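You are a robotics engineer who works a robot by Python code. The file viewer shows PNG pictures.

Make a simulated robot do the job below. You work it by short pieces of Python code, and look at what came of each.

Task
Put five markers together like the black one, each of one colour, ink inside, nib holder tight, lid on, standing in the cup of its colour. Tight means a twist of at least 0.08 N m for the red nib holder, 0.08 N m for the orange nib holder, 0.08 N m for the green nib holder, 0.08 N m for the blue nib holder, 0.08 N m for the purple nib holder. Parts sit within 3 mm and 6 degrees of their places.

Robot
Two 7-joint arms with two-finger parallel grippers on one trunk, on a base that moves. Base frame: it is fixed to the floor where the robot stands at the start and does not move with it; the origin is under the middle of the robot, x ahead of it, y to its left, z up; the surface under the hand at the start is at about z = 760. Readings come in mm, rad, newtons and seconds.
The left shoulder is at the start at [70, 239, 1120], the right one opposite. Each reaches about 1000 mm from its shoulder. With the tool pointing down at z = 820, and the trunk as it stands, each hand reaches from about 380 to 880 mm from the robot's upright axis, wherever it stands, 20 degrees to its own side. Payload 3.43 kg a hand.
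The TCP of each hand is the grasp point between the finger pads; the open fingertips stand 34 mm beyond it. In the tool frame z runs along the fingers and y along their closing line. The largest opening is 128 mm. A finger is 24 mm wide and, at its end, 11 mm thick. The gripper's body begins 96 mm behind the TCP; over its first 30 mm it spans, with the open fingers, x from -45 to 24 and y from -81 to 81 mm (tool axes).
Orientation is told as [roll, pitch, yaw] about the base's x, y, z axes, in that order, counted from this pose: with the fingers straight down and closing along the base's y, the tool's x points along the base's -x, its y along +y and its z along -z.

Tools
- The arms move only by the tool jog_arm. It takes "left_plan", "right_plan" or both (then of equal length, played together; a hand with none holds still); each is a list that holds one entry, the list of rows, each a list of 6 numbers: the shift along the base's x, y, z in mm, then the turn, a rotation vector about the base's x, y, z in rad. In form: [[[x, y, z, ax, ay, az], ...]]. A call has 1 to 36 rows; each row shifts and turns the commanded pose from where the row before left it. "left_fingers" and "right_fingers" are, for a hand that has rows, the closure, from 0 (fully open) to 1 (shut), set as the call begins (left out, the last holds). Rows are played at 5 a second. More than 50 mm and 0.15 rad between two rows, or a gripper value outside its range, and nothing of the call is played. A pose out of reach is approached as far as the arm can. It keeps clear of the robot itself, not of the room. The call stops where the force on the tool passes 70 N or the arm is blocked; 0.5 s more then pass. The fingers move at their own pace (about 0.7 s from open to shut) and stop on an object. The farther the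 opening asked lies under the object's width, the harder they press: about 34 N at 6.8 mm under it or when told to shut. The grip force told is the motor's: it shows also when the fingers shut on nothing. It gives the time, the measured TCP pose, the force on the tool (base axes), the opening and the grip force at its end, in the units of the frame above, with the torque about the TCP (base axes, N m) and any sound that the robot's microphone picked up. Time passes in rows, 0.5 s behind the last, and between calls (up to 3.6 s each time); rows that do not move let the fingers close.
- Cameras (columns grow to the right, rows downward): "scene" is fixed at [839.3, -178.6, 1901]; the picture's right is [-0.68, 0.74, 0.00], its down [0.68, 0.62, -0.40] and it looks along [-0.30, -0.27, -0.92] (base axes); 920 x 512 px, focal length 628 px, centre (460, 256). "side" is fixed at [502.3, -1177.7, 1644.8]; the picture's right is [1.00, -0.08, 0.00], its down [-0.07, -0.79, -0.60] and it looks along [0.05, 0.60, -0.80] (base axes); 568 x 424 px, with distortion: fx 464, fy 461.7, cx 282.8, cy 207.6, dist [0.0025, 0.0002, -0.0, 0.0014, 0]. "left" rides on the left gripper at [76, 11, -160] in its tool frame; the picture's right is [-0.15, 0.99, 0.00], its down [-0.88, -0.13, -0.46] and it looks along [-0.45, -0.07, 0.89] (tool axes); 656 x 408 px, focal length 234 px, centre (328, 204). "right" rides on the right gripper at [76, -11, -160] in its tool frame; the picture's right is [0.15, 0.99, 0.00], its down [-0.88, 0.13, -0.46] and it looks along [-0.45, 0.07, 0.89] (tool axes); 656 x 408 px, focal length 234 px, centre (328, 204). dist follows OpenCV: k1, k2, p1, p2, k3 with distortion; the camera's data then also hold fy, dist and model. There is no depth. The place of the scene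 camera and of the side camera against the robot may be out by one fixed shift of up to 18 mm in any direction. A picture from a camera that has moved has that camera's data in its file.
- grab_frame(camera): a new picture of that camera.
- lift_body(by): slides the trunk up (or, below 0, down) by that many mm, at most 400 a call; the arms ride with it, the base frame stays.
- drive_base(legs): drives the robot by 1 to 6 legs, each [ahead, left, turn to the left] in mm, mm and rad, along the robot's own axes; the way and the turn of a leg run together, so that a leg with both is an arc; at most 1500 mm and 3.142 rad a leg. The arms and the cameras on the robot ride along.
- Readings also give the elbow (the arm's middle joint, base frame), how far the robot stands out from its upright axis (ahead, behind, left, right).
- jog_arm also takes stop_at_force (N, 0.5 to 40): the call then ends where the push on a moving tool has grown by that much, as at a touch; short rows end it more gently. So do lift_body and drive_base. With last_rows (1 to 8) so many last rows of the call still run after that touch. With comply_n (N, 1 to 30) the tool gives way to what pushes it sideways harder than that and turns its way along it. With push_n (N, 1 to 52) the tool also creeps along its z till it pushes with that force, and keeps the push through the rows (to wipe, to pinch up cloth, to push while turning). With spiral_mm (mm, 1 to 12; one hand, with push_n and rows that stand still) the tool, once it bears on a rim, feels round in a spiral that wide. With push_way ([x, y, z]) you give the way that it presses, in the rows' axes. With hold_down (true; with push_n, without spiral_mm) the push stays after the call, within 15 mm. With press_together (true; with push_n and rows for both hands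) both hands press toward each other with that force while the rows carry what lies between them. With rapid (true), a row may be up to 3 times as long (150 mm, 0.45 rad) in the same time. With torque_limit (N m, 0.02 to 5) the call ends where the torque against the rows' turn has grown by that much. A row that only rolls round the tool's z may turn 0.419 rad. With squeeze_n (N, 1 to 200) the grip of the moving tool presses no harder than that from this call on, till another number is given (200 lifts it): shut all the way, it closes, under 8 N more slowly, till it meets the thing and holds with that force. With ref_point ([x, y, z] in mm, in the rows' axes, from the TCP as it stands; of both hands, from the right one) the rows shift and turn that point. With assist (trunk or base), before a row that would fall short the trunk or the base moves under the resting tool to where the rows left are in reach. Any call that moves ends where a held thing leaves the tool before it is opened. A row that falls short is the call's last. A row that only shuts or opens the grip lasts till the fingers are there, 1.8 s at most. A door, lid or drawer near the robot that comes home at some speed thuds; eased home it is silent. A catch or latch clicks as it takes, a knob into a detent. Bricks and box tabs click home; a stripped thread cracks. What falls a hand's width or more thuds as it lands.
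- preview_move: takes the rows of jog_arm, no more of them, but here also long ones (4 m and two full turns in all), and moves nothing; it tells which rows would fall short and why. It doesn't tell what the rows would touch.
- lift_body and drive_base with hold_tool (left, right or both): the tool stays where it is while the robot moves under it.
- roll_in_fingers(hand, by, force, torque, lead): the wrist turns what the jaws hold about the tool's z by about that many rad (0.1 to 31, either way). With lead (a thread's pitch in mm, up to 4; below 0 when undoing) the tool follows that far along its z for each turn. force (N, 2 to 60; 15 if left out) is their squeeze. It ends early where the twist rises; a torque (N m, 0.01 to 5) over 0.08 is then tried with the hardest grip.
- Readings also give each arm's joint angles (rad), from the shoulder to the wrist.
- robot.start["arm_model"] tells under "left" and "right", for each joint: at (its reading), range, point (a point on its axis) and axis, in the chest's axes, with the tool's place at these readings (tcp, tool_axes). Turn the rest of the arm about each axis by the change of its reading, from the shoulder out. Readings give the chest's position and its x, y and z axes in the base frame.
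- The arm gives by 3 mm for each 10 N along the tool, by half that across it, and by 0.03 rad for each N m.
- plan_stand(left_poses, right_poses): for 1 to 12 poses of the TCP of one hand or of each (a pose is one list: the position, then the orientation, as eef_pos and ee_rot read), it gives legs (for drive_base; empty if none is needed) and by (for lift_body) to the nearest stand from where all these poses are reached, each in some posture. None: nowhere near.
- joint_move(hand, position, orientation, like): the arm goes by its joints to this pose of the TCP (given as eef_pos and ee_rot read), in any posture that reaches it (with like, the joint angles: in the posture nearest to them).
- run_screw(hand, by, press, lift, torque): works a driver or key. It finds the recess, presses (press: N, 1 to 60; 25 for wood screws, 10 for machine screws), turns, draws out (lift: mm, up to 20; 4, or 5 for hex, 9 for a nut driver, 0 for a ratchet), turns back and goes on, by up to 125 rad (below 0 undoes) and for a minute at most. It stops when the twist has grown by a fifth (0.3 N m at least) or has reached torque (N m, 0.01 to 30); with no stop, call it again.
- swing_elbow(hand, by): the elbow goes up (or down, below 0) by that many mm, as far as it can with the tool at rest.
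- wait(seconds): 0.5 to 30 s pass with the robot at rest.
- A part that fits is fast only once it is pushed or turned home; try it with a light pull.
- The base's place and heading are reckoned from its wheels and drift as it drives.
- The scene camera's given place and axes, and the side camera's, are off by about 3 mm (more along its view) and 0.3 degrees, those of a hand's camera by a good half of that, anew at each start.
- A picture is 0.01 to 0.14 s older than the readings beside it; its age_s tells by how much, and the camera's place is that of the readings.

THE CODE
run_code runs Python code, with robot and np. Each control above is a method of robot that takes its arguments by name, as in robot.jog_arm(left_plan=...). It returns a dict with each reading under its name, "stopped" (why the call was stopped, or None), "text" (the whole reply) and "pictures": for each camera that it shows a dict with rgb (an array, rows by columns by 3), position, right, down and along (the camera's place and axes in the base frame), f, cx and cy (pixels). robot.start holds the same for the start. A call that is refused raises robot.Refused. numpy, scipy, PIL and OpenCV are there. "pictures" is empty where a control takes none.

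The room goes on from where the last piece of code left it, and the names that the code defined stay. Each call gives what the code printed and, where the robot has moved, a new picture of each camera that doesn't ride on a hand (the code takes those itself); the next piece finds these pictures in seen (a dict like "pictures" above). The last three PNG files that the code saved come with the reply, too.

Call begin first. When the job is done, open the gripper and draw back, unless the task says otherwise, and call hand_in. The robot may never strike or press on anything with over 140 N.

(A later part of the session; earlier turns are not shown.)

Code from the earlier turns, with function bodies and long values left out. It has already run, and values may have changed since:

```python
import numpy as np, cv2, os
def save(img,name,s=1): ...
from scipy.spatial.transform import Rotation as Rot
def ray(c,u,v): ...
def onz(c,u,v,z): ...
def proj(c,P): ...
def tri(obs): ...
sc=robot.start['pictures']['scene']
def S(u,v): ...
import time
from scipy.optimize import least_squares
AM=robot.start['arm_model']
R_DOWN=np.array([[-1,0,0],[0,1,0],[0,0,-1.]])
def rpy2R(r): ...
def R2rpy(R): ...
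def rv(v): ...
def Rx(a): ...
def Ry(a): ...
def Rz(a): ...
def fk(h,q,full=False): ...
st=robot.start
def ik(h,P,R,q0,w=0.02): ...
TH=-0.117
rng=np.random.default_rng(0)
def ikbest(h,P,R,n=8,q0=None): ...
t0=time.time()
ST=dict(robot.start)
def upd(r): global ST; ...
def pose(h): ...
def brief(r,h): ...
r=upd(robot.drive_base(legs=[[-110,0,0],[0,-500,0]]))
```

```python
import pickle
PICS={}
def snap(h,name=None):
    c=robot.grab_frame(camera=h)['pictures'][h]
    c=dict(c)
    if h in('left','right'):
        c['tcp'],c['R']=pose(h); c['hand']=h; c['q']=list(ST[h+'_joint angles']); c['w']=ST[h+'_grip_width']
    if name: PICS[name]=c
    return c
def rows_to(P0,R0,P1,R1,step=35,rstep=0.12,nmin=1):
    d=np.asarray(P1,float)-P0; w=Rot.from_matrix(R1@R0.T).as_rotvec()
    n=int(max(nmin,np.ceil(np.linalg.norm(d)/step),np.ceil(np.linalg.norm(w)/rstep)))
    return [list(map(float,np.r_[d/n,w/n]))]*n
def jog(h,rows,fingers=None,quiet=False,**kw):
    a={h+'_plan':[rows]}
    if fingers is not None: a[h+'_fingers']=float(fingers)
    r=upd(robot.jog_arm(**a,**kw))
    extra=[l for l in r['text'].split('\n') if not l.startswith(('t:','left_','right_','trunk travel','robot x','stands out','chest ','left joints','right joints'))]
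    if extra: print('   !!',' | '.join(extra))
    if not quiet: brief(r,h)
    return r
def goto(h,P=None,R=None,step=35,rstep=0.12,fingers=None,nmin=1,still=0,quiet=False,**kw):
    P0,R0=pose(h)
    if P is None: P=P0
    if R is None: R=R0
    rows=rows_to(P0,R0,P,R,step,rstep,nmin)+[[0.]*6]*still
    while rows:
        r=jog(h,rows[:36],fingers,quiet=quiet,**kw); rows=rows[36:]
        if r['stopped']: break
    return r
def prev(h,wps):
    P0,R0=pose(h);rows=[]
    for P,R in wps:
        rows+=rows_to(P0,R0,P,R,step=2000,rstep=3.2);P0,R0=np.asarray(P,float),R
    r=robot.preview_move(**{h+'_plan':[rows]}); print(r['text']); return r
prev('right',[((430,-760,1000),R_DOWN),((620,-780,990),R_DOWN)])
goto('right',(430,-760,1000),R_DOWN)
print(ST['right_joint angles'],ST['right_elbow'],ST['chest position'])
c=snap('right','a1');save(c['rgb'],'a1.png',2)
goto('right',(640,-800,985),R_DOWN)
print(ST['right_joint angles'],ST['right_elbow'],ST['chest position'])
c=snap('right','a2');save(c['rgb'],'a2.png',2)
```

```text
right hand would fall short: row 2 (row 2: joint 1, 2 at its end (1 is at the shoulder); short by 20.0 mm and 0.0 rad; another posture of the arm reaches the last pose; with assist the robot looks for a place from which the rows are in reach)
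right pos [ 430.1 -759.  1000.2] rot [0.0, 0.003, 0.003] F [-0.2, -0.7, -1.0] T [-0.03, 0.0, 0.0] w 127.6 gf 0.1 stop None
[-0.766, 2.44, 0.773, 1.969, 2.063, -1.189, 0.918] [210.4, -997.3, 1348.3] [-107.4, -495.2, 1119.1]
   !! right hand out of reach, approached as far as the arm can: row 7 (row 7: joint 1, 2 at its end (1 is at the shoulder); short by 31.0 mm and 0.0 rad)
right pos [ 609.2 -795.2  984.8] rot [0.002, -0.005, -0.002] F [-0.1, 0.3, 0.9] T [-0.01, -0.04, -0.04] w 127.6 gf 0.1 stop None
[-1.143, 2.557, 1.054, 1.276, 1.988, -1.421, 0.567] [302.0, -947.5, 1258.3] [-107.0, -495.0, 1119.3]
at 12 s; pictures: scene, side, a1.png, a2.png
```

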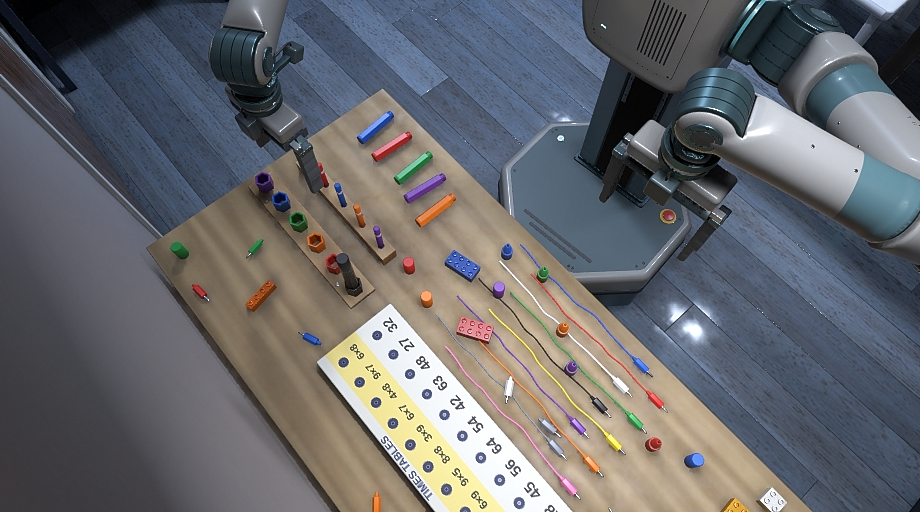

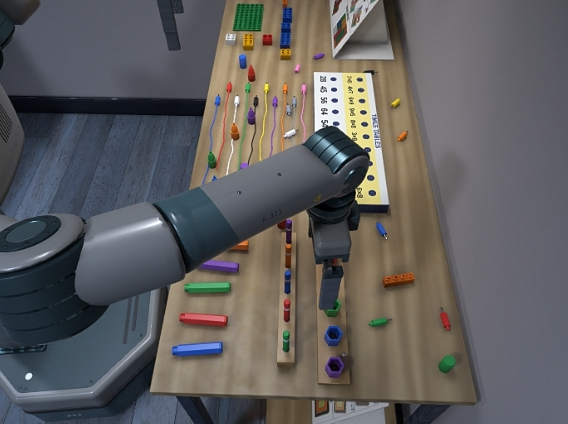

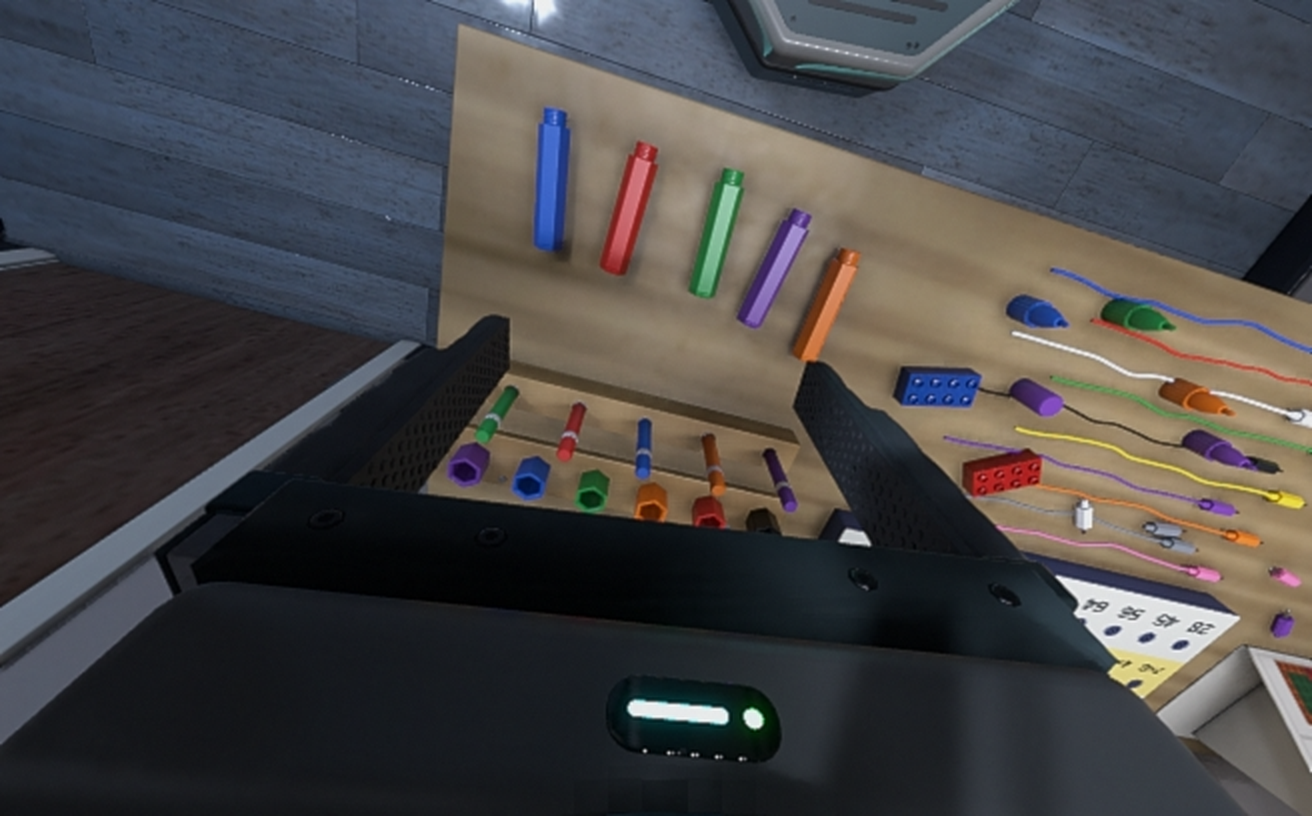

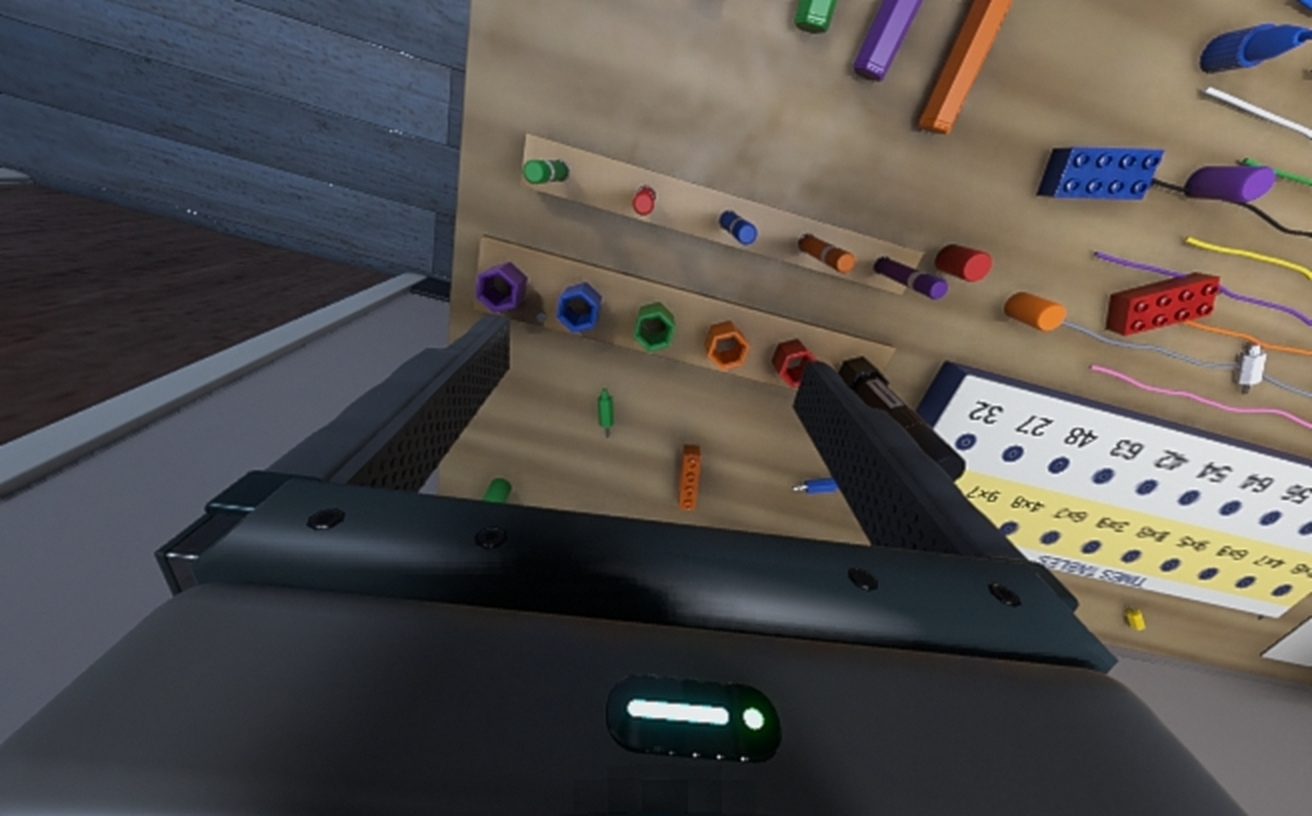

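```python
def chest(): 
    return np.array(ST['chest position']),np.array(ST['chest axes']).T
def ikw(h,P,R,q0,w=0.02):
    cp,cR=chest(); return ik(h,cR.T@(np.array(P)-cp),cR.T@R,np.array(q0,float),w)
def fkw(h,q):
    cp,cR=chest(); P,R,pts=fk(h,q,True); return cR@P+cp,cR@R,[cR@p+cp for p in pts]
goto('right',(430,-900,1130),R_DOWN)
qn=np.array(ST['right_joint angles']);print(qn)
q,e,er,mg=ikw('right',(430,-900,1130),R_DOWN,[1.7,0.9,-1.6,1.7,1.7,-1.6,0.8]);print(q,e,er,mg)
for s in np.linspace(0,1,6): 
    P,R_,pts=fkw('right',qn+(q-qn)*s);print(P,R_[:,2],pts[3])
try:
    r=upd(robot.joint_move(hand='right',position=[430,-900,1130],orientation=[0,0,0],like=list(map(float,q))))
    print(r['text'])
except robot.Refused as ex: print('refused',ex)
```

```text
right pos [ 430.  -901.1 1131.7] rot [0.003, -0.001, -0.003] F [0.1, -0.4, -0.5] T [0.03, 0.0, -0.03] w 127.6 gf 0.0 stop None
[-0.74  2.16  1.07  1.71  2.03 -1.73  0.65]
[ 2.25  1.01 -1.85  1.7   1.96 -1.82  0.68] 0.007978600510763257 3.152398166321575e-05 0.1886398632487465
[ 425.88 -898.37 1135.09] [ 0.  0. -1.] [  144.12 -1074.24  1302.89]
[  341.16 -1049.56  1144.25] [ 0.07  0.06 -1.  ] [    7.47 -1129.39  1278.9 ]
[  303.16 -1089.83  1071.76] [ 0.1   0.27 -0.96] [  -38.33 -1159.1   1180.49]
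[  348.07 -1028.46  1018.87] [ 0.05  0.42 -0.91] [   23.31 -1158.5   1109.76]
[ 408.27 -937.26 1043.84] [-0.03  0.33 -0.94] [  123.14 -1129.78  1142.24]
[ 430.02 -900.01 1129.99] [ 0.  0. -1.] [  160.16 -1080.69  1271.43]
t: 23.4
left_eef_pos: [361.9, -255.5, 1113.0]
left_ee_rot: [0.001, 0.001, -0.004]
left_wrist_force: [0.1, -0.5, -0.3]
left_wrist_torque: [-0.03, 0.02, 0.0]
left_grip_width: 127.8
left_gripper_force: 0.0
left_joint angles: [2.033, 0.859, -1.485, 2.049, -1.093, 1.806, -1.881]
left_elbow: [231.5, 45.5, 1257.5]
right_eef_pos: [429.2, -900.2, 1129.7]
right_ee_rot: [0.004, 0.0, -0.005]
right_wrist_force: [-0.2, 0.2, -0.3]
right_wrist_torque: [0.01, 0.02, -0.01]
right_grip_width: 127.6
right_gripper_force: 0.1
right_joint angles: [2.199, 1.023, -1.77, 1.717, 1.946, -1.854, 0.714]
right_elbow: [162.8, -1086.3, 1260.3]
trunk travel left (down, up): [-599.0, 341.0]
robot x, y, heading: [-112.8, -495.0, -0.003]
stands out: [597.0, 299.0, 614.0, 667.0]
chest position: [-106.8, -497.0, 1118.9]
chest axes: [[1.0, -0.0046, -0.0034], [0.0046, 1.0, 0.0003], [0.0034, -0.0003, 1.0]]
at 23 s; pictures: scene, side
```

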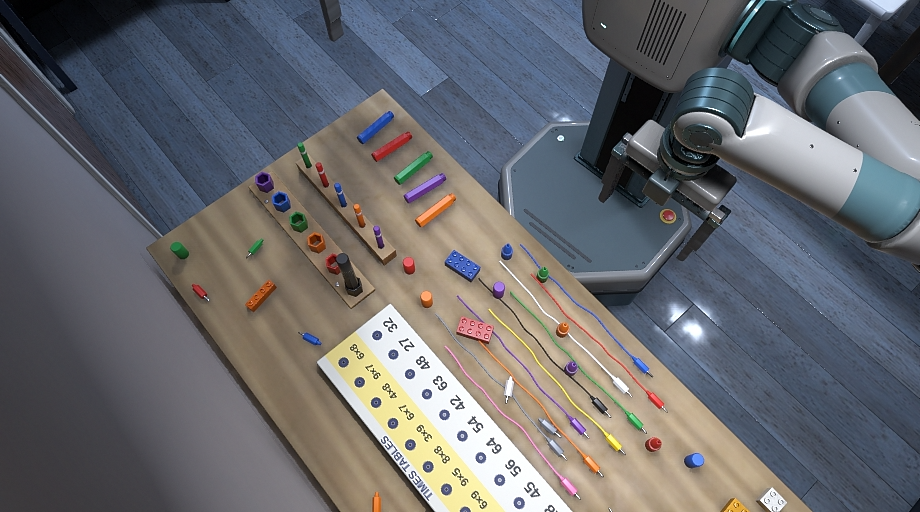

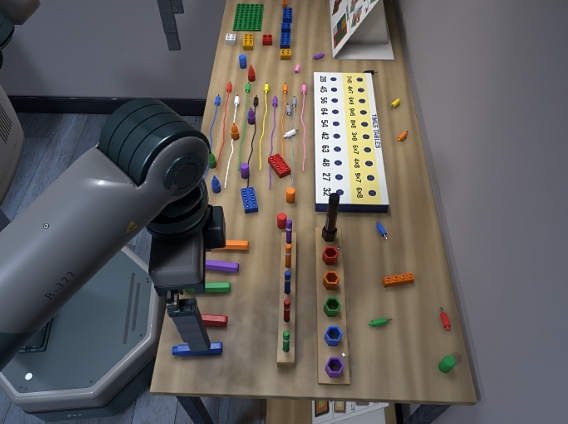

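```python
def view(h,name,P,R,**kw):
    r=goto(h,P,R,still=2,quiet=True,**kw)
    c=snap(h,name); print(name,np.array(ST[h+'_eef_pos'])-P,np.array(ST[h+'_joint angles']))
    return c
goto('right',(660,-830,1000),R_DOWN)
view('right','b1',(680,-830,945),R_DOWN)
view('right','b2',(640,-800,960),Rz(-0.8)@R_DOWN)
view('right','b3',(630,-850,945),Rz(-1.6)@R_DOWN)
view('right','b4',(640,-800,960),Rz(0.0)@R_DOWN)
view('right','b5',(650,-800,960),Rz(0.8)@R_DOWN)
view('right','b6',(630,-780,945),Rz(1.57)@R_DOWN)
view('right','b7',(590,-800,965),Rz(2.4)@R_DOWN)
def sheet(names,fn,cols=2,s=1.0):
    ims=[PICS[n]['rgb'] if isinstance(n,str) else n for n in names]
    while len(ims)%cols: ims.append(np.zeros_like(ims[0]))
    save(np.vstack([np.hstack(ims[i:i+cols]) for i in range(0,len(ims),cols)]),fn,s)
sheet(['b1','b2','b3','b5','b6','b7'],'sh.png',2,1.2)
for n in ['a1','a2','b1','b2','b3','b4','b5','b6','b7']:
    c=PICS[n];print(n,c['R'].T@(c['position']-c['tcp']),np.round(c['R'].T@c['along'],4).tolist(),np.round(c['R'].T@c['right'],4).tolist())
```

```text
right pos [ 659.8 -828.9  999.1] rot [0.0, 0.002, 0.006] F [0.2, -0.9, 0.2] T [-0.01, -0.02, 0.03] w 127.6 gf 0.1 stop None
b1 [ 0.9 -1.   0.8] [ 1.75  0.48 -1.82  0.83  1.79 -1.56  0.33]
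b2 [ 1.1 -0.4  0.4] [ 1.83  0.56 -1.88  1.12  1.83 -1.52  1.31]
b3 [-2.5 -0.4 -0.4] [ 1.85  0.64 -1.95  1.16  1.85 -1.47  2.06]
b4 [2.6 0.3 0.5] [ 1.81  0.56 -1.83  1.1   1.81 -1.55  0.51]
b5 [-1.1  2.3 -0.7] [ 1.77  0.55 -1.76  1.06  1.76 -1.57 -0.31]
b6 [ 1.3 -2.3  1. ] [ 1.75  0.57 -1.75  1.19  1.74 -1.56 -0.97]
b7 [ 0.1  0.2 -0.9] [ 1.78  0.69 -1.71  1.38  1.73 -1.59 -1.72]
a1 [  76.02  -13.07 -159.87] [-0.4532, 0.0687, 0.8888] [0.1485, 0.9889, -0.0008]
a2 [  77.57  -10.94 -160.81] [-0.4502, 0.0671, 0.8904] [0.1469, 0.9892, -0.0004]
b1 [  76.6   -12.62 -160.37] [-0.4505, 0.0675, 0.8903] [0.1458, 0.9893, -0.0013]
b2 [  75.95  -12.77 -160.04] [-0.4495, 0.066, 0.8908] [0.146, 0.9893, 0.0005]
b3 [  75.39  -10.85 -160.84] [-0.4509, 0.0691, 0.8899] [0.1476, 0.9891, -0.0021]
b4 [  76.7   -12.49 -160.17] [-0.4503, 0.0652, 0.8904] [0.1493, 0.9888, 0.0031]
b5 [  78.6   -13.32 -160.8 ] [-0.4497, 0.0683, 0.8906] [0.1463, 0.9893, -0.0019]
b6 [  75.43   -9.79 -159.76] [-0.4509, 0.0667, 0.8901] [0.1467, 0.9893, 0.0003]
b7 [  76.5   -8.9 -159.9] [-0.4555, 0.0646, 0.888] [0.1449, 0.9894, 0.0024]
at 40 s; pictures: scene, side, sh.png
```

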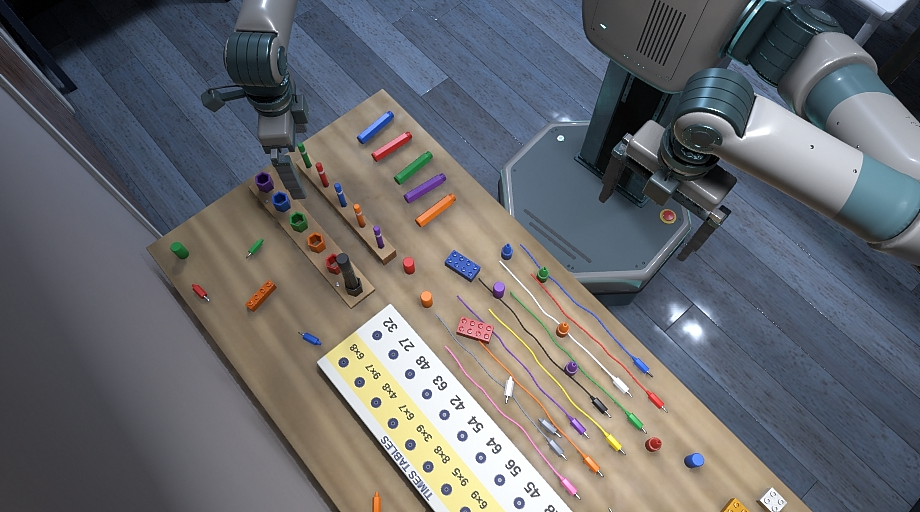

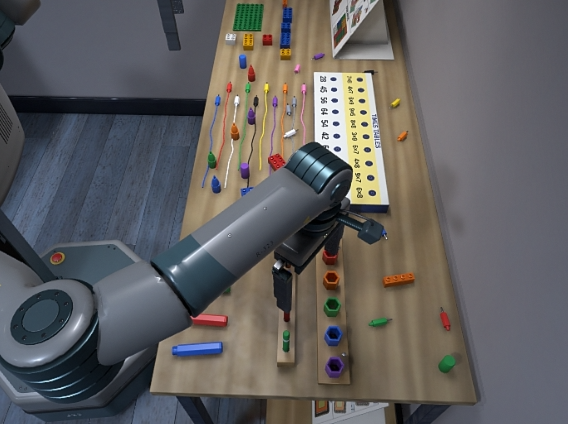

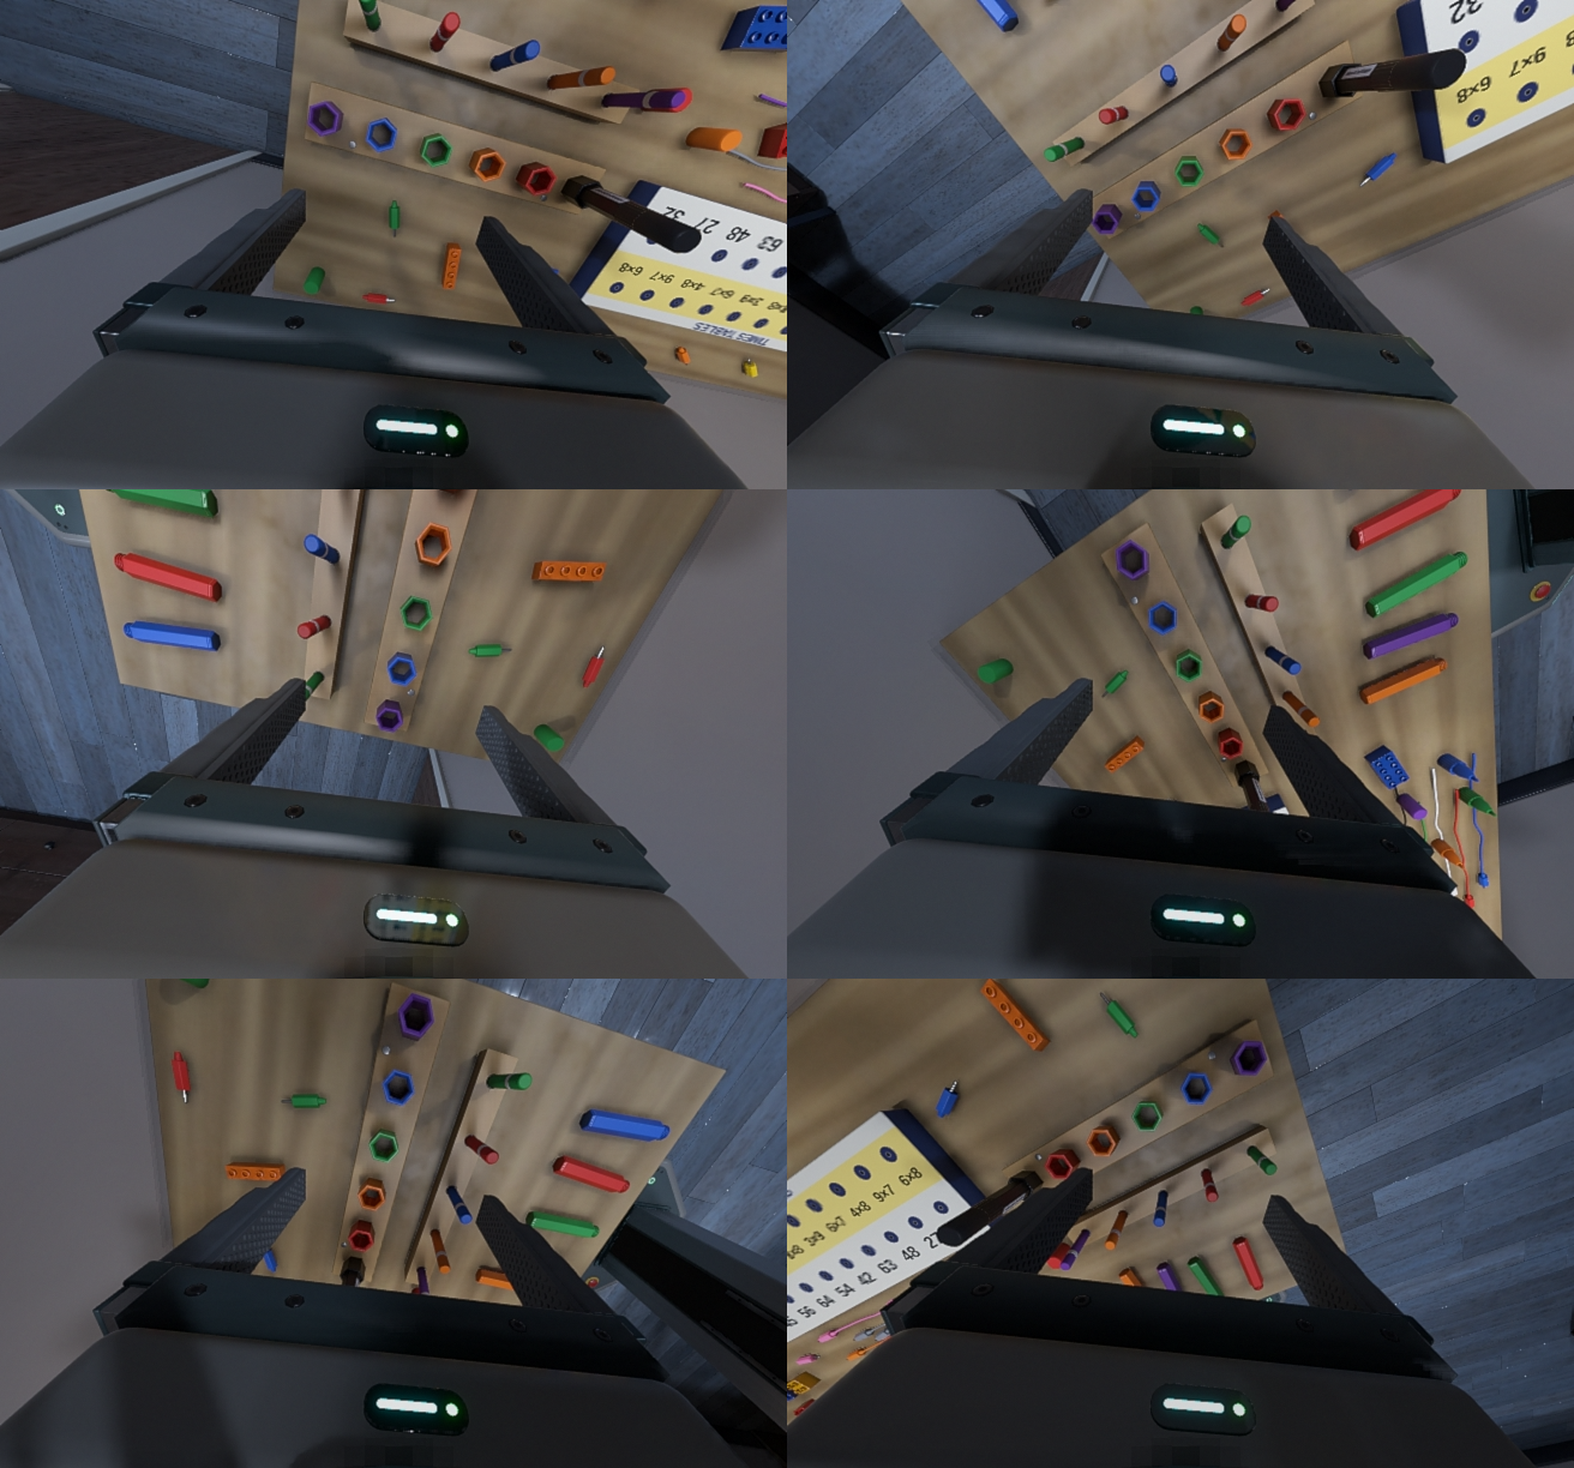

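```python
def camR(c): 
    M=np.stack([c['right'],c['down'],c['along']],1);u,s,vt=np.linalg.svd(M);return u@vt
names=['a1','a2','b1','b2','b3','b4','b5','b6','b7']
MNT={}
MNT['right']=(np.mean([PICS[n]['R'].T@(PICS[n]['position']-PICS[n]['tcp']) for n in names],0),Rot.from_matrix([PICS[n]['R'].T@camR(PICS[n]) for n in names]).mean().as_matrix())
print(MNT['right'][0],np.round(MNT['right'][1],4).tolist())
def campose(c):
    o,M=MNT[c['hand']]; R=camR(c)@M.T; return np.array(c['position'])-R@o,R
for n in names:
    P,R=campose(PICS[n]);print(n,P,np.round(R2rpy(R),4).tolist(),PICS[n]['tcp'])
goto('right',(630,-820,960),Rz(1.57)@R_DOWN,quiet=True)
# pure relative steps
for d in [(0,0,0),(10,0,0),(0,-10,0),(0,0,10),(-10,10,-10),(0,0,0)]:
    jog('right',[[*d,0,0,0],[0]*6,[0]*6],quiet=True)
    c=snap('right');P,R=campose(c);print(d,P,np.round(R2rpy(R),4).tolist(),c['tcp'],np.round(ST['right_ee_rot'],3).tolist())
```

```text
[  76.53  -11.64 -160.29] [[0.1469, -0.8803, -0.4512], [0.9892, 0.1307, 0.067], [-0.0, -0.4561, 0.8899]]
a1 [ 430.97 -760.13  999.98] [0.0011, 0.0006, 0.0047] [ 430.1 -759.  1000.2]
a2 [ 607.98 -794.47  985.24] [0.0021, -0.0039, -0.002] [ 609.2 -795.2  984.8]
b1 [ 680.7  -831.87  945.84] [-0.0048, 0.0029, -0.0031] [ 680.9 -831.   945.8]
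b2 [ 640.35 -801.53  960.  ] [-0.0008, -0.0051, -0.7979] [ 641.1 -800.4  960.4]
b3 [ 628.63 -851.51  945.15] [0.001, -0.0017, -1.6003] [ 627.5 -850.4  944.6]
b4 [ 642.27 -800.89  960.29] [0.0028, 0.0087, -0.0036] [ 642.6 -799.7  960.5]
b5 [ 648.35 -800.4   959.69] [0.0017, -0.0033, 0.8093] [ 648.9 -797.7  959.3]
b6 [ 629.52 -781.24  945.44] [-0.0013, 0.0033, 1.5649] [ 631.3 -782.3  946. ]
b7 [ 587.95 -800.97  964.05] [-0.0007, -0.0006, 2.399] [ 590.1 -799.8  964.1]
(0, 0, 0) [ 628.56 -820.12  959.47] [0.0043, -0.0078, 1.5708] [ 629.7 -818.5  959. ] [0.002, -0.007, 1.57]
(10, 0, 0) [ 637.6  -820.5   960.24] [0.0054, -0.0072, 1.5694] [ 638.8 -819.6  959.7] [0.004, -0.007, 1.57]
(0, -10, 0) [ 637.84 -830.37  959.58] [0.0032, -0.0082, 1.571] [ 638.1 -829.1  960.7] [0.002, -0.007, 1.57]
(0, 0, 10) [ 637.97 -828.83  969.82] [0.0051, -0.0096, 1.5705] [ 639.2 -829.1  970. ] [0.002, -0.007, 1.57]
(-10, 10, -10) [ 628.64 -818.83  960.54] [0.0018, -0.0065, 1.5711] [ 629.  -819.1  961.1] [0.001, -0.005, 1.57]
(0, 0, 0) [ 628.6  -818.53  960.35] [0.0033, -0.0078, 1.5713] [ 628.9 -818.9  960.9] [0.002, -0.007, 1.57]
at 46 s; pictures: scene, side
```

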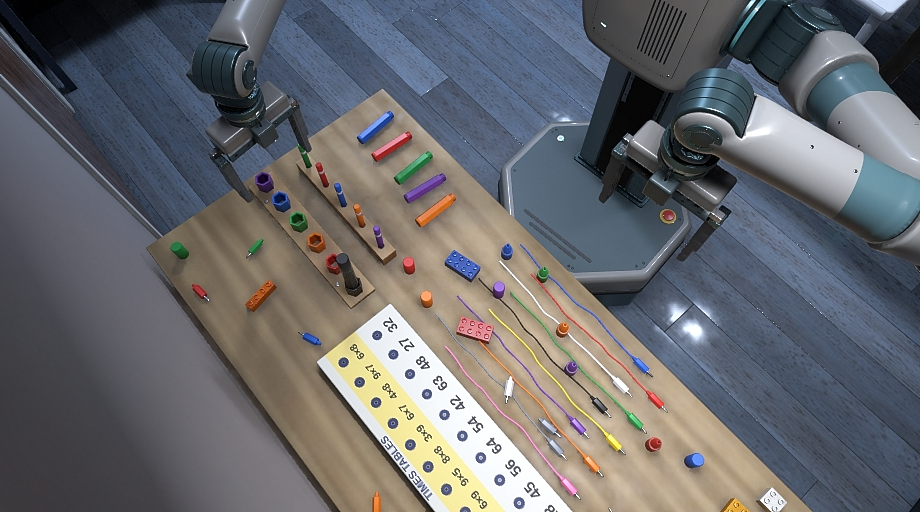

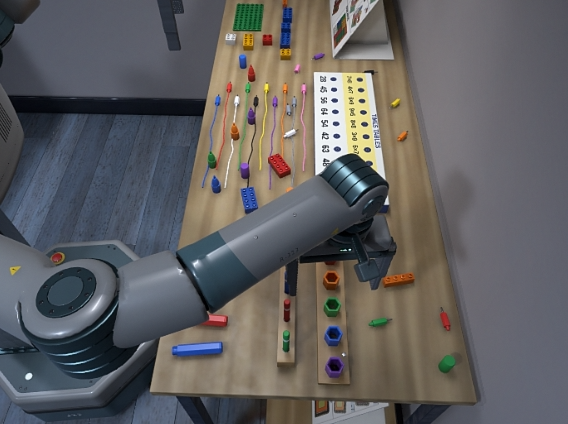

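```python
RPL=Rz(TH-np.pi/2)@Ry(np.pi/4)@R_DOWN   # placing pose: pointing +y and down, camera on top
print(RPL)
goto('right',(630,-850,980),Rz(0)@R_DOWN,quiet=True)
view('right','c1',(635,-880,930),Rz(TH-np.pi/2)@Ry(0.4)@R_DOWN)
view('right','c2',(640,-820,925),RPL)
view('right','c3',(630,-920,915),RPL)
goto('right',(600,-850,1000),Rz(-0.8)@R_DOWN,quiet=True)
view('right','c4',(600,-780,945),Rz(-0.1)@Ry(-0.5)@R_DOWN)
view('right','c5',(600,-820,945),Rz(0.8)@Ry(-0.6)@R_DOWN)
goto('right',(470,-780,980),Rz(-0.1)@R_DOWN,quiet=True)
view('right','c6',(440,-790,880),Rz(-0.1)@R_DOWN)
view('right','c7',(450,-660,880),Rz(-0.1)@R_DOWN)
view('right','c8',(450,-480,880),Rz(-0.1)@R_DOWN)
sheet(['c1','c2','c3','c4'],'sh.png',2,1.2)
sheet(['c5','c6','c7','c8'],'sh2.png',2,1.2)
```

```text
[[ 0.08  0.99  0.08]
 [ 0.7  -0.12  0.7 ]
 [ 0.71  0.   -0.71]]
c1 [ 0.5 -0.3  0.4] [ 1.72  0.77 -1.81  1.    2.12 -1.39  1.85]
c2 [-0.5  1.3 -0.7] [ 1.55  0.8  -1.63  1.01  2.37 -1.29  1.75]
c3 [ 0.9 -1.  -0.4] [ 1.51  0.81 -1.57  0.73  2.37 -1.51  1.55]
c4 [ 1.  -2.  -0.3] [ 1.84  0.81 -1.88  1.81  1.26 -1.19  1.17]
c5 [ 1.3 -1.8  0.3] [ 1.72  1.01 -1.75  1.63  1.78 -0.92 -0.24]
c6 [ 1.1  0.  -0.3] [ 1.87  0.9  -1.99  1.98  1.67 -1.33  1.12]
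c7 [ 1.3  3.1 -0.9] [ 1.83  0.61 -1.94  1.93  1.7  -1.29  1.36]
c8 [-2.  -2.1  2.1] [ 1.8   0.22 -1.87  1.74  1.75 -1.3   1.56]
at 72 s; pictures: scene, side, sh.png, sh2.png
```

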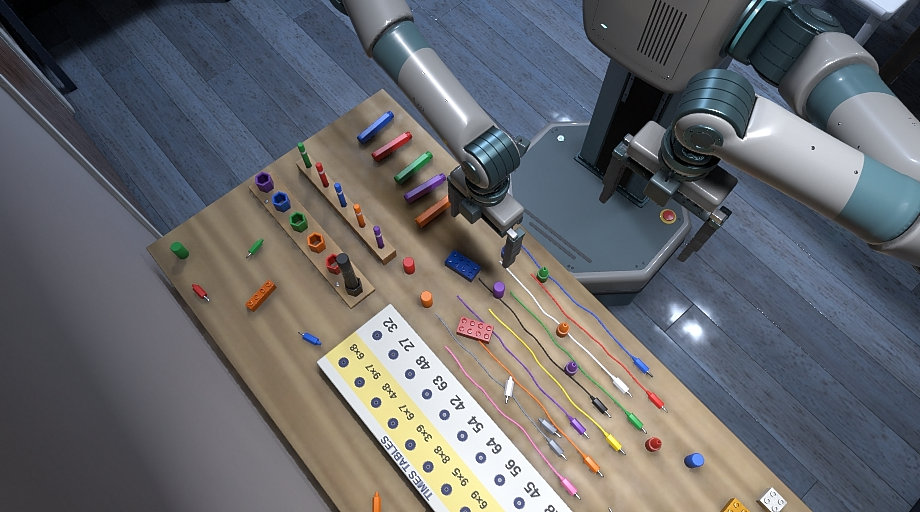

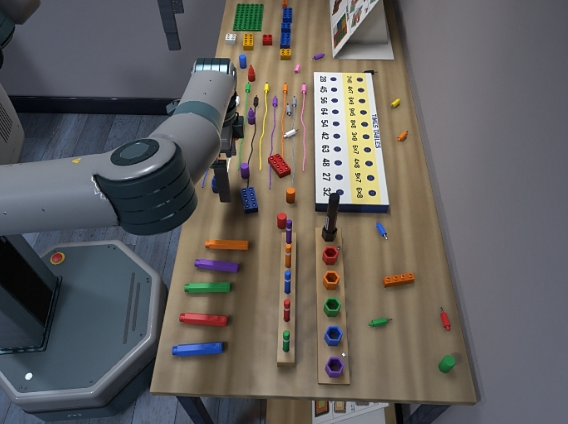

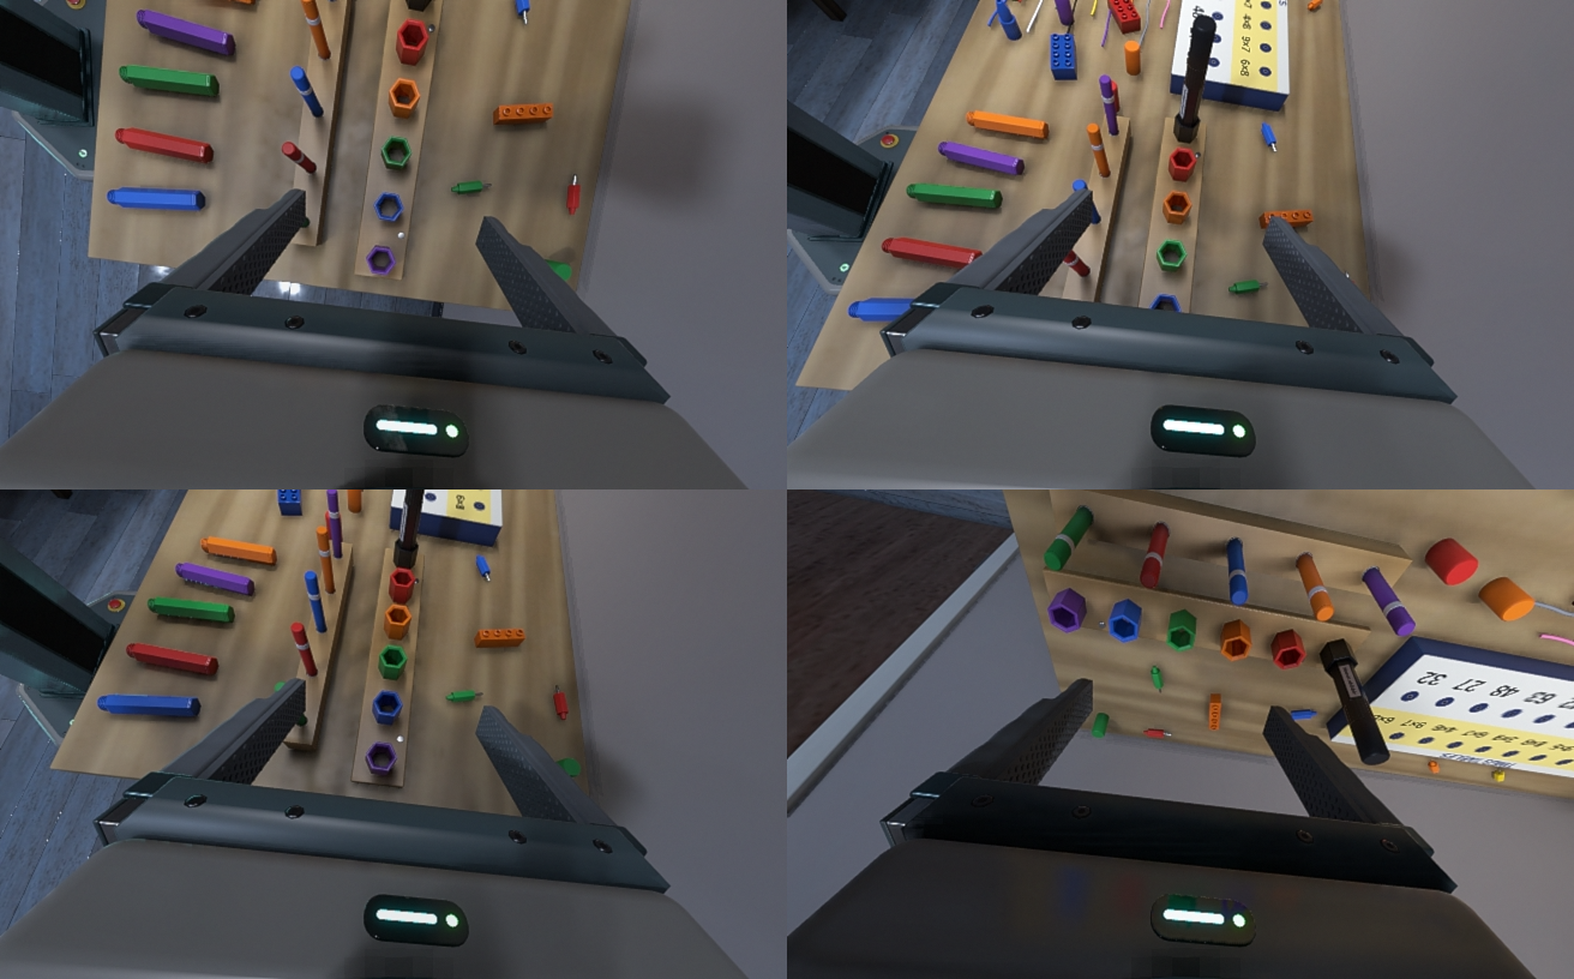

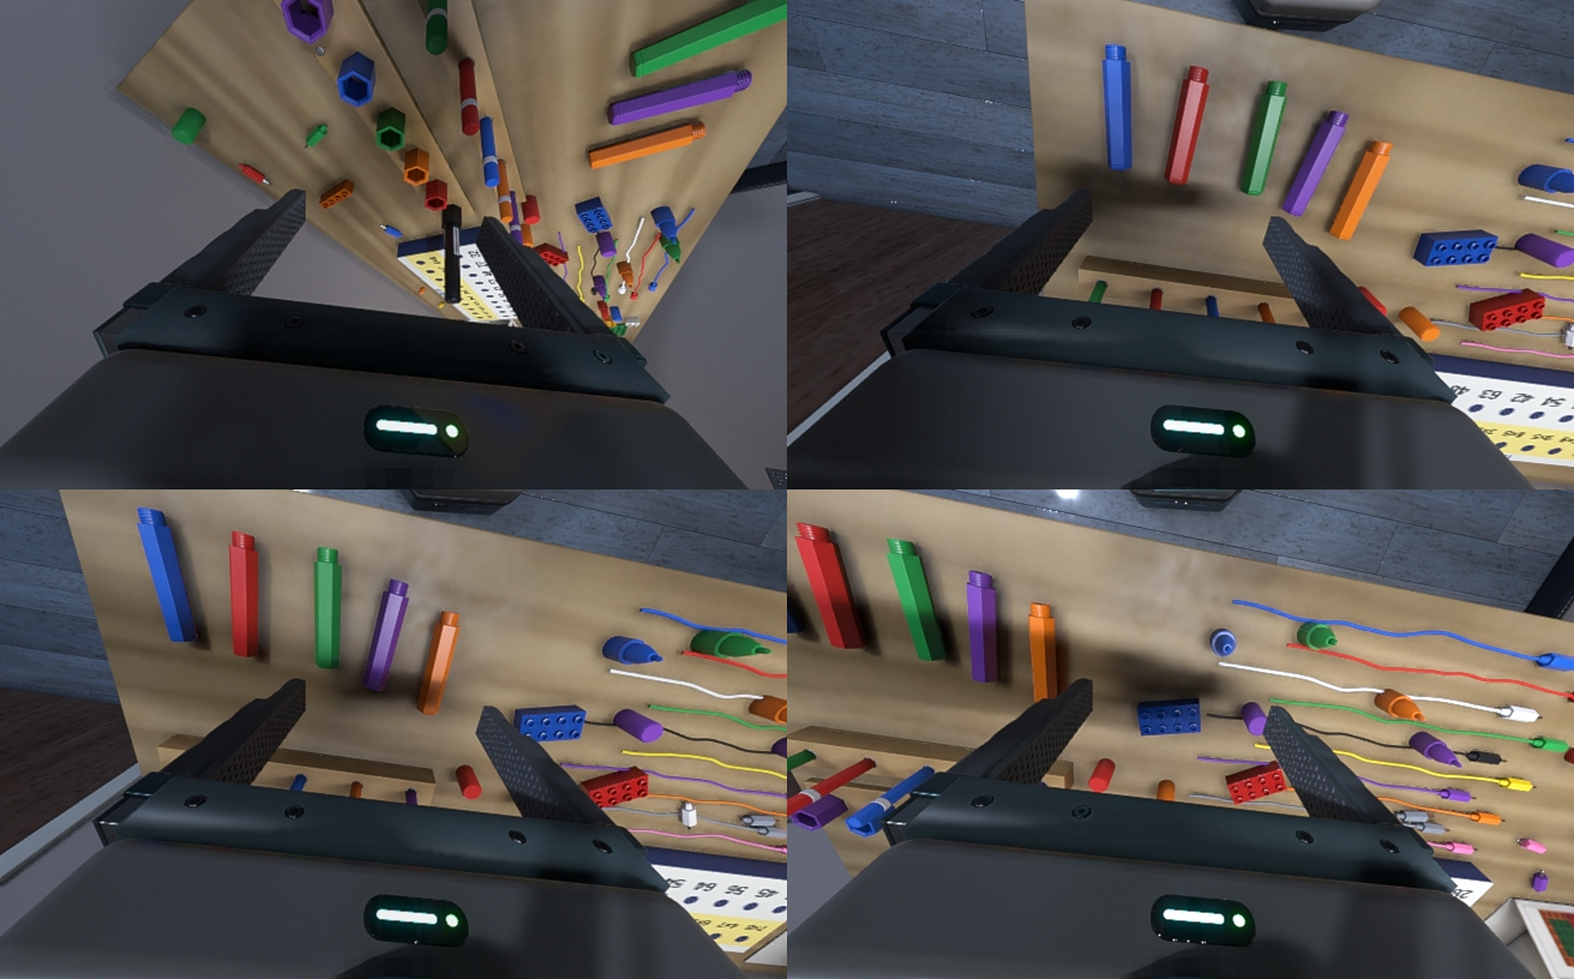

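```python
from scipy.spatial import ConvexHull
from scipy.ndimage import map_coordinates
COL=['red','orange','green','blue','purple']
def hueclass(rgb):
    a=np.clip(np.asarray(rgb,np.float32),0,255).reshape(-1,1,3)/255.
    hsv=cv2.cvtColor(a,cv2.COLOR_RGB2HSV).reshape(-1,3);H,S_,V=hsv.T
    out=np.full(len(H),-1)
    out[((H<10)|(H>340))&(S_>0.35)&(V>0.1)]=0
    out[(H>=14)&(H<33)&(S_>0.62)&(V>0.2)]=1
    out[(H>100)&(H<165)&(S_>0.3)&(V>0.08)]=2
    out[(H>205)&(H<240)&(S_>0.42)&(V>0.15)]=3
    out[(H>255)&(H<300)&(S_>0.3)&(V>0.1)]=4
    return out.reshape(np.shape(rgb)[:-1])
def iswood(rgb):
    a=np.clip(np.asarray(rgb,np.float32),0,255).reshape(-1,1,3)/255.
    H,S_,V=cv2.cvtColor(a,cv2.COLOR_RGB2HSV).reshape(-1,3).T
    return ((H>22)&(H<55)&(S_>0.12)&(S_<0.6)&(V>0.13)).reshape(np.shape(rgb)[:-1])
def ring(r,z,n=24,ph=0):
    a=ph+np.arange(n)*2*np.pi/n; return np.stack([r*np.cos(a),r*np.sin(a),np.full(n,z)],1)
def samp(img,uv):
    return np.stack([map_coordinates(img[...,k].astype(np.float32),[uv[...,1],uv[...,0]],order=1,mode='nearest') for k in range(3)],-1)
PO=-0.5  # pixel index = projected coordinate + PO
def edges(c,V,col,srch=3.0,anybg=False,keep=None,sp=1.5):
    """V: 3D vertices of a convex part; returns (i,j,t,normal,measured uv)"""
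    q=(V-c['position'])@np.array(c['along'])
    if q.min()<20: return None
    uv=proj(c,V); H_,W_=c['rgb'].shape[:2]
    if uv[:,0].max()<0 or uv[:,0].min()>W_ or uv[:,1].max()<0 or uv[:,1].min()>H_: return None
    hv=ConvexHull(uv).vertices; I=[];J=[];T=[];N=[];acc=0
    for a,b in zip(hv,np.roll(hv,-1)):
        d=uv[b]-uv[a];l=np.linalg.norm(d)
        if l<1e-6: continue
        n=np.array([d[1],-d[0]])/l
        if l>4: ss=np.arange(1.2,l-1.0,sp)
        else:
            acc+=l
            if acc<sp: continue
            acc=0;ss=[l/2]
        for s in ss:
            s=s/l; t=s*q[a]/(s*q[a]+(1-s)*q[b]); I.append(a);J.append(b);T.append(t);N.append(n)
    if not I: return None
    I=np.array(I);J=np.array(J);T=np.array(T);N=np.array(N)
    X=V[I]*(1-T[:,None])+V[J]*T[:,None];p=proj(c,X)
    ok=(p[:,0]>5)&(p[:,0]<W_-5)&(p[:,1]>5)&(p[:,1]<H_-5)
    if keep is not None: ok&=keep(I,J,T)
    ds=0.25;s=np.arange(-srch-2.5,srch+2.51,ds);pr=samp(c['rgb'],p[:,None,:]+s[None,:,None]*N[:,None,:]+PO)
    cl=hueclass(pr)==COL.index(col); wd=iswood(pr) if not anybg else ~cl
    off=np.zeros(len(p));k=7
    for m in range(len(p)):
        if not ok[m]: continue
        tr=np.where(cl[m,:-1]&~cl[m,1:])[0]; tr=tr[(tr>=k+1)&(tr<len(s)-k-2)]
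        if len(tr)==0: ok[m]=False;continue
        t0=tr[np.argmin(np.abs(s[tr]))]
        if not(cl[m,t0-k+1] and wd[m,t0+k]): ok[m]=False;continue
        seg=pr[m,t0-k:t0+k+2]; ch=seg-seg.mean(1,keepdims=True)*0.7
        d=ch[0]-ch[-1]
        if np.linalg.norm(d)<14: ok[m]=False;continue
        al=np.clip((ch-ch[-1])@d/(d@d),-0.1,1.1)
        off[m]=s[t0-k]+(al.sum()-0.5)*ds
    if ok.sum()<3: return None
    return I[ok],J[ok],T[ok],N[ok],(p+off[:,None]*N)[ok]
def eres(c,V,E):
    I,J,T,N,m=E; return ((proj(c,V[I]*(1-T[:,None])+V[J]*T[:,None])-m)*N).sum(1)
def overlay(c,Vs,box=None,s=6,Es=(),pts=(),gain=1.0):
    if box is None:
        uv=np.vstack([proj(c,V) for V in Vs]); box=[uv[:,0].min()-10,uv[:,1].min()-10,uv[:,0].max()+10,uv[:,1].max()+10]
    H_,W_=c['rgb'].shape[:2]
    x0,y0,x1,y1=int(max(0,box[0])),int(max(0,box[1])),int(min(W_,box[2])),int(min(H_,box[3]))
    im=cv2.resize(np.ascontiguousarray(c['rgb'][y0:y1,x0:x1]),None,fx=s,fy=s,interpolation=cv2.INTER_CUBIC)
    if gain!=1: im=(255*(im/255.)**(1/gain)).astype(np.uint8)
    tf=lambda uv:(((uv+PO+0.5-[x0,y0])*s-0.5)*16).round().astype(np.int32)
    for V in Vs:
        if ((V-c['position'])@np.array(c['along'])).min()<10: continue
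        uv=proj(c,V)
        try: uv=uv[ConvexHull(uv).vertices]
        except Exception: pass
        cv2.polylines(im,[tf(uv)],True,(255,255,255),1,cv2.LINE_AA,4)
    for E in Es:
        if E is not None:
            for p in tf(E[4]): cv2.circle(im,tuple(map(int,p)),24,(0,255,255),-1,cv2.LINE_AA,4)
    for P in pts: cv2.circle(im,tuple(map(int,tf(proj(c,P)))),40,(255,255,0),-1,cv2.LINE_AA,4)
    return im
def tile(ims,fn,cols=2):
    h=max(i.shape[0] for i in ims);w=max(i.shape[1] for i in ims)
    ims=[np.pad(i,((0,h-i.shape[0]),(0,w-i.shape[1]),(0,0))) for i in ims]
    sheet(ims,fn,cols)
# rough centres from colour blobs
def blob(c,P,col,rad=16):
    uv=proj(c,P);cl=hueclass(c['rgb'])==COL.index(col)
    yy,xx=np.mgrid[:cl.shape[0],:cl.shape[1]]
    for _ in range(3):
        m=cl&((xx+.5-uv[0])**2+(yy+.5-uv[1])**2<rad**2)
        if m.sum()<30: return None
        uv=np.array([xx[m].mean()+.5,yy[m].mean()+.5])
    return uv
CUP0={'red':(651,-676),'orange':(645,-736),'green':(638,-796),'blue':(631,-856),'purple':(624,-916)}
for k,xy in CUP0.items():
    ob=[]
    for n in ['a2','b1','b2','b4','b5','b6','c1','c3','c4']:
        uv=blob(PICS[n],[*xy,782],k,20)
        if uv is not None: ob.append((PICS[n],*uv))
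    X,rs=tri(ob);print(k,X,np.abs(rs).max())
    CUP0[k]=X[:2]
Vs=[np.vstack([ring(18,766,6,TH),ring(18,796,6,TH)])+[*CUP0[k],0] for k in COL]
tile([overlay(PICS[n],Vs,s=5) for n in ['b1','c4']],'o.png',1)
tile([overlay(PICS['c6'],[],box=[250,25,520,210],s=6)],'o2.png',1)
```

```text
red [ 658.66 -671.11  788.4 ] 1.8
orange [ 651.17 -732.15  784.12] 1.1
green [ 644.58 -791.61  787.71] 1.1
blue [ 637.31 -852.38  786.88] 1.5
purple [ 630.06 -912.92  786.8 ] 1.8
at 72 s; pictures: o.png, o2.png
```

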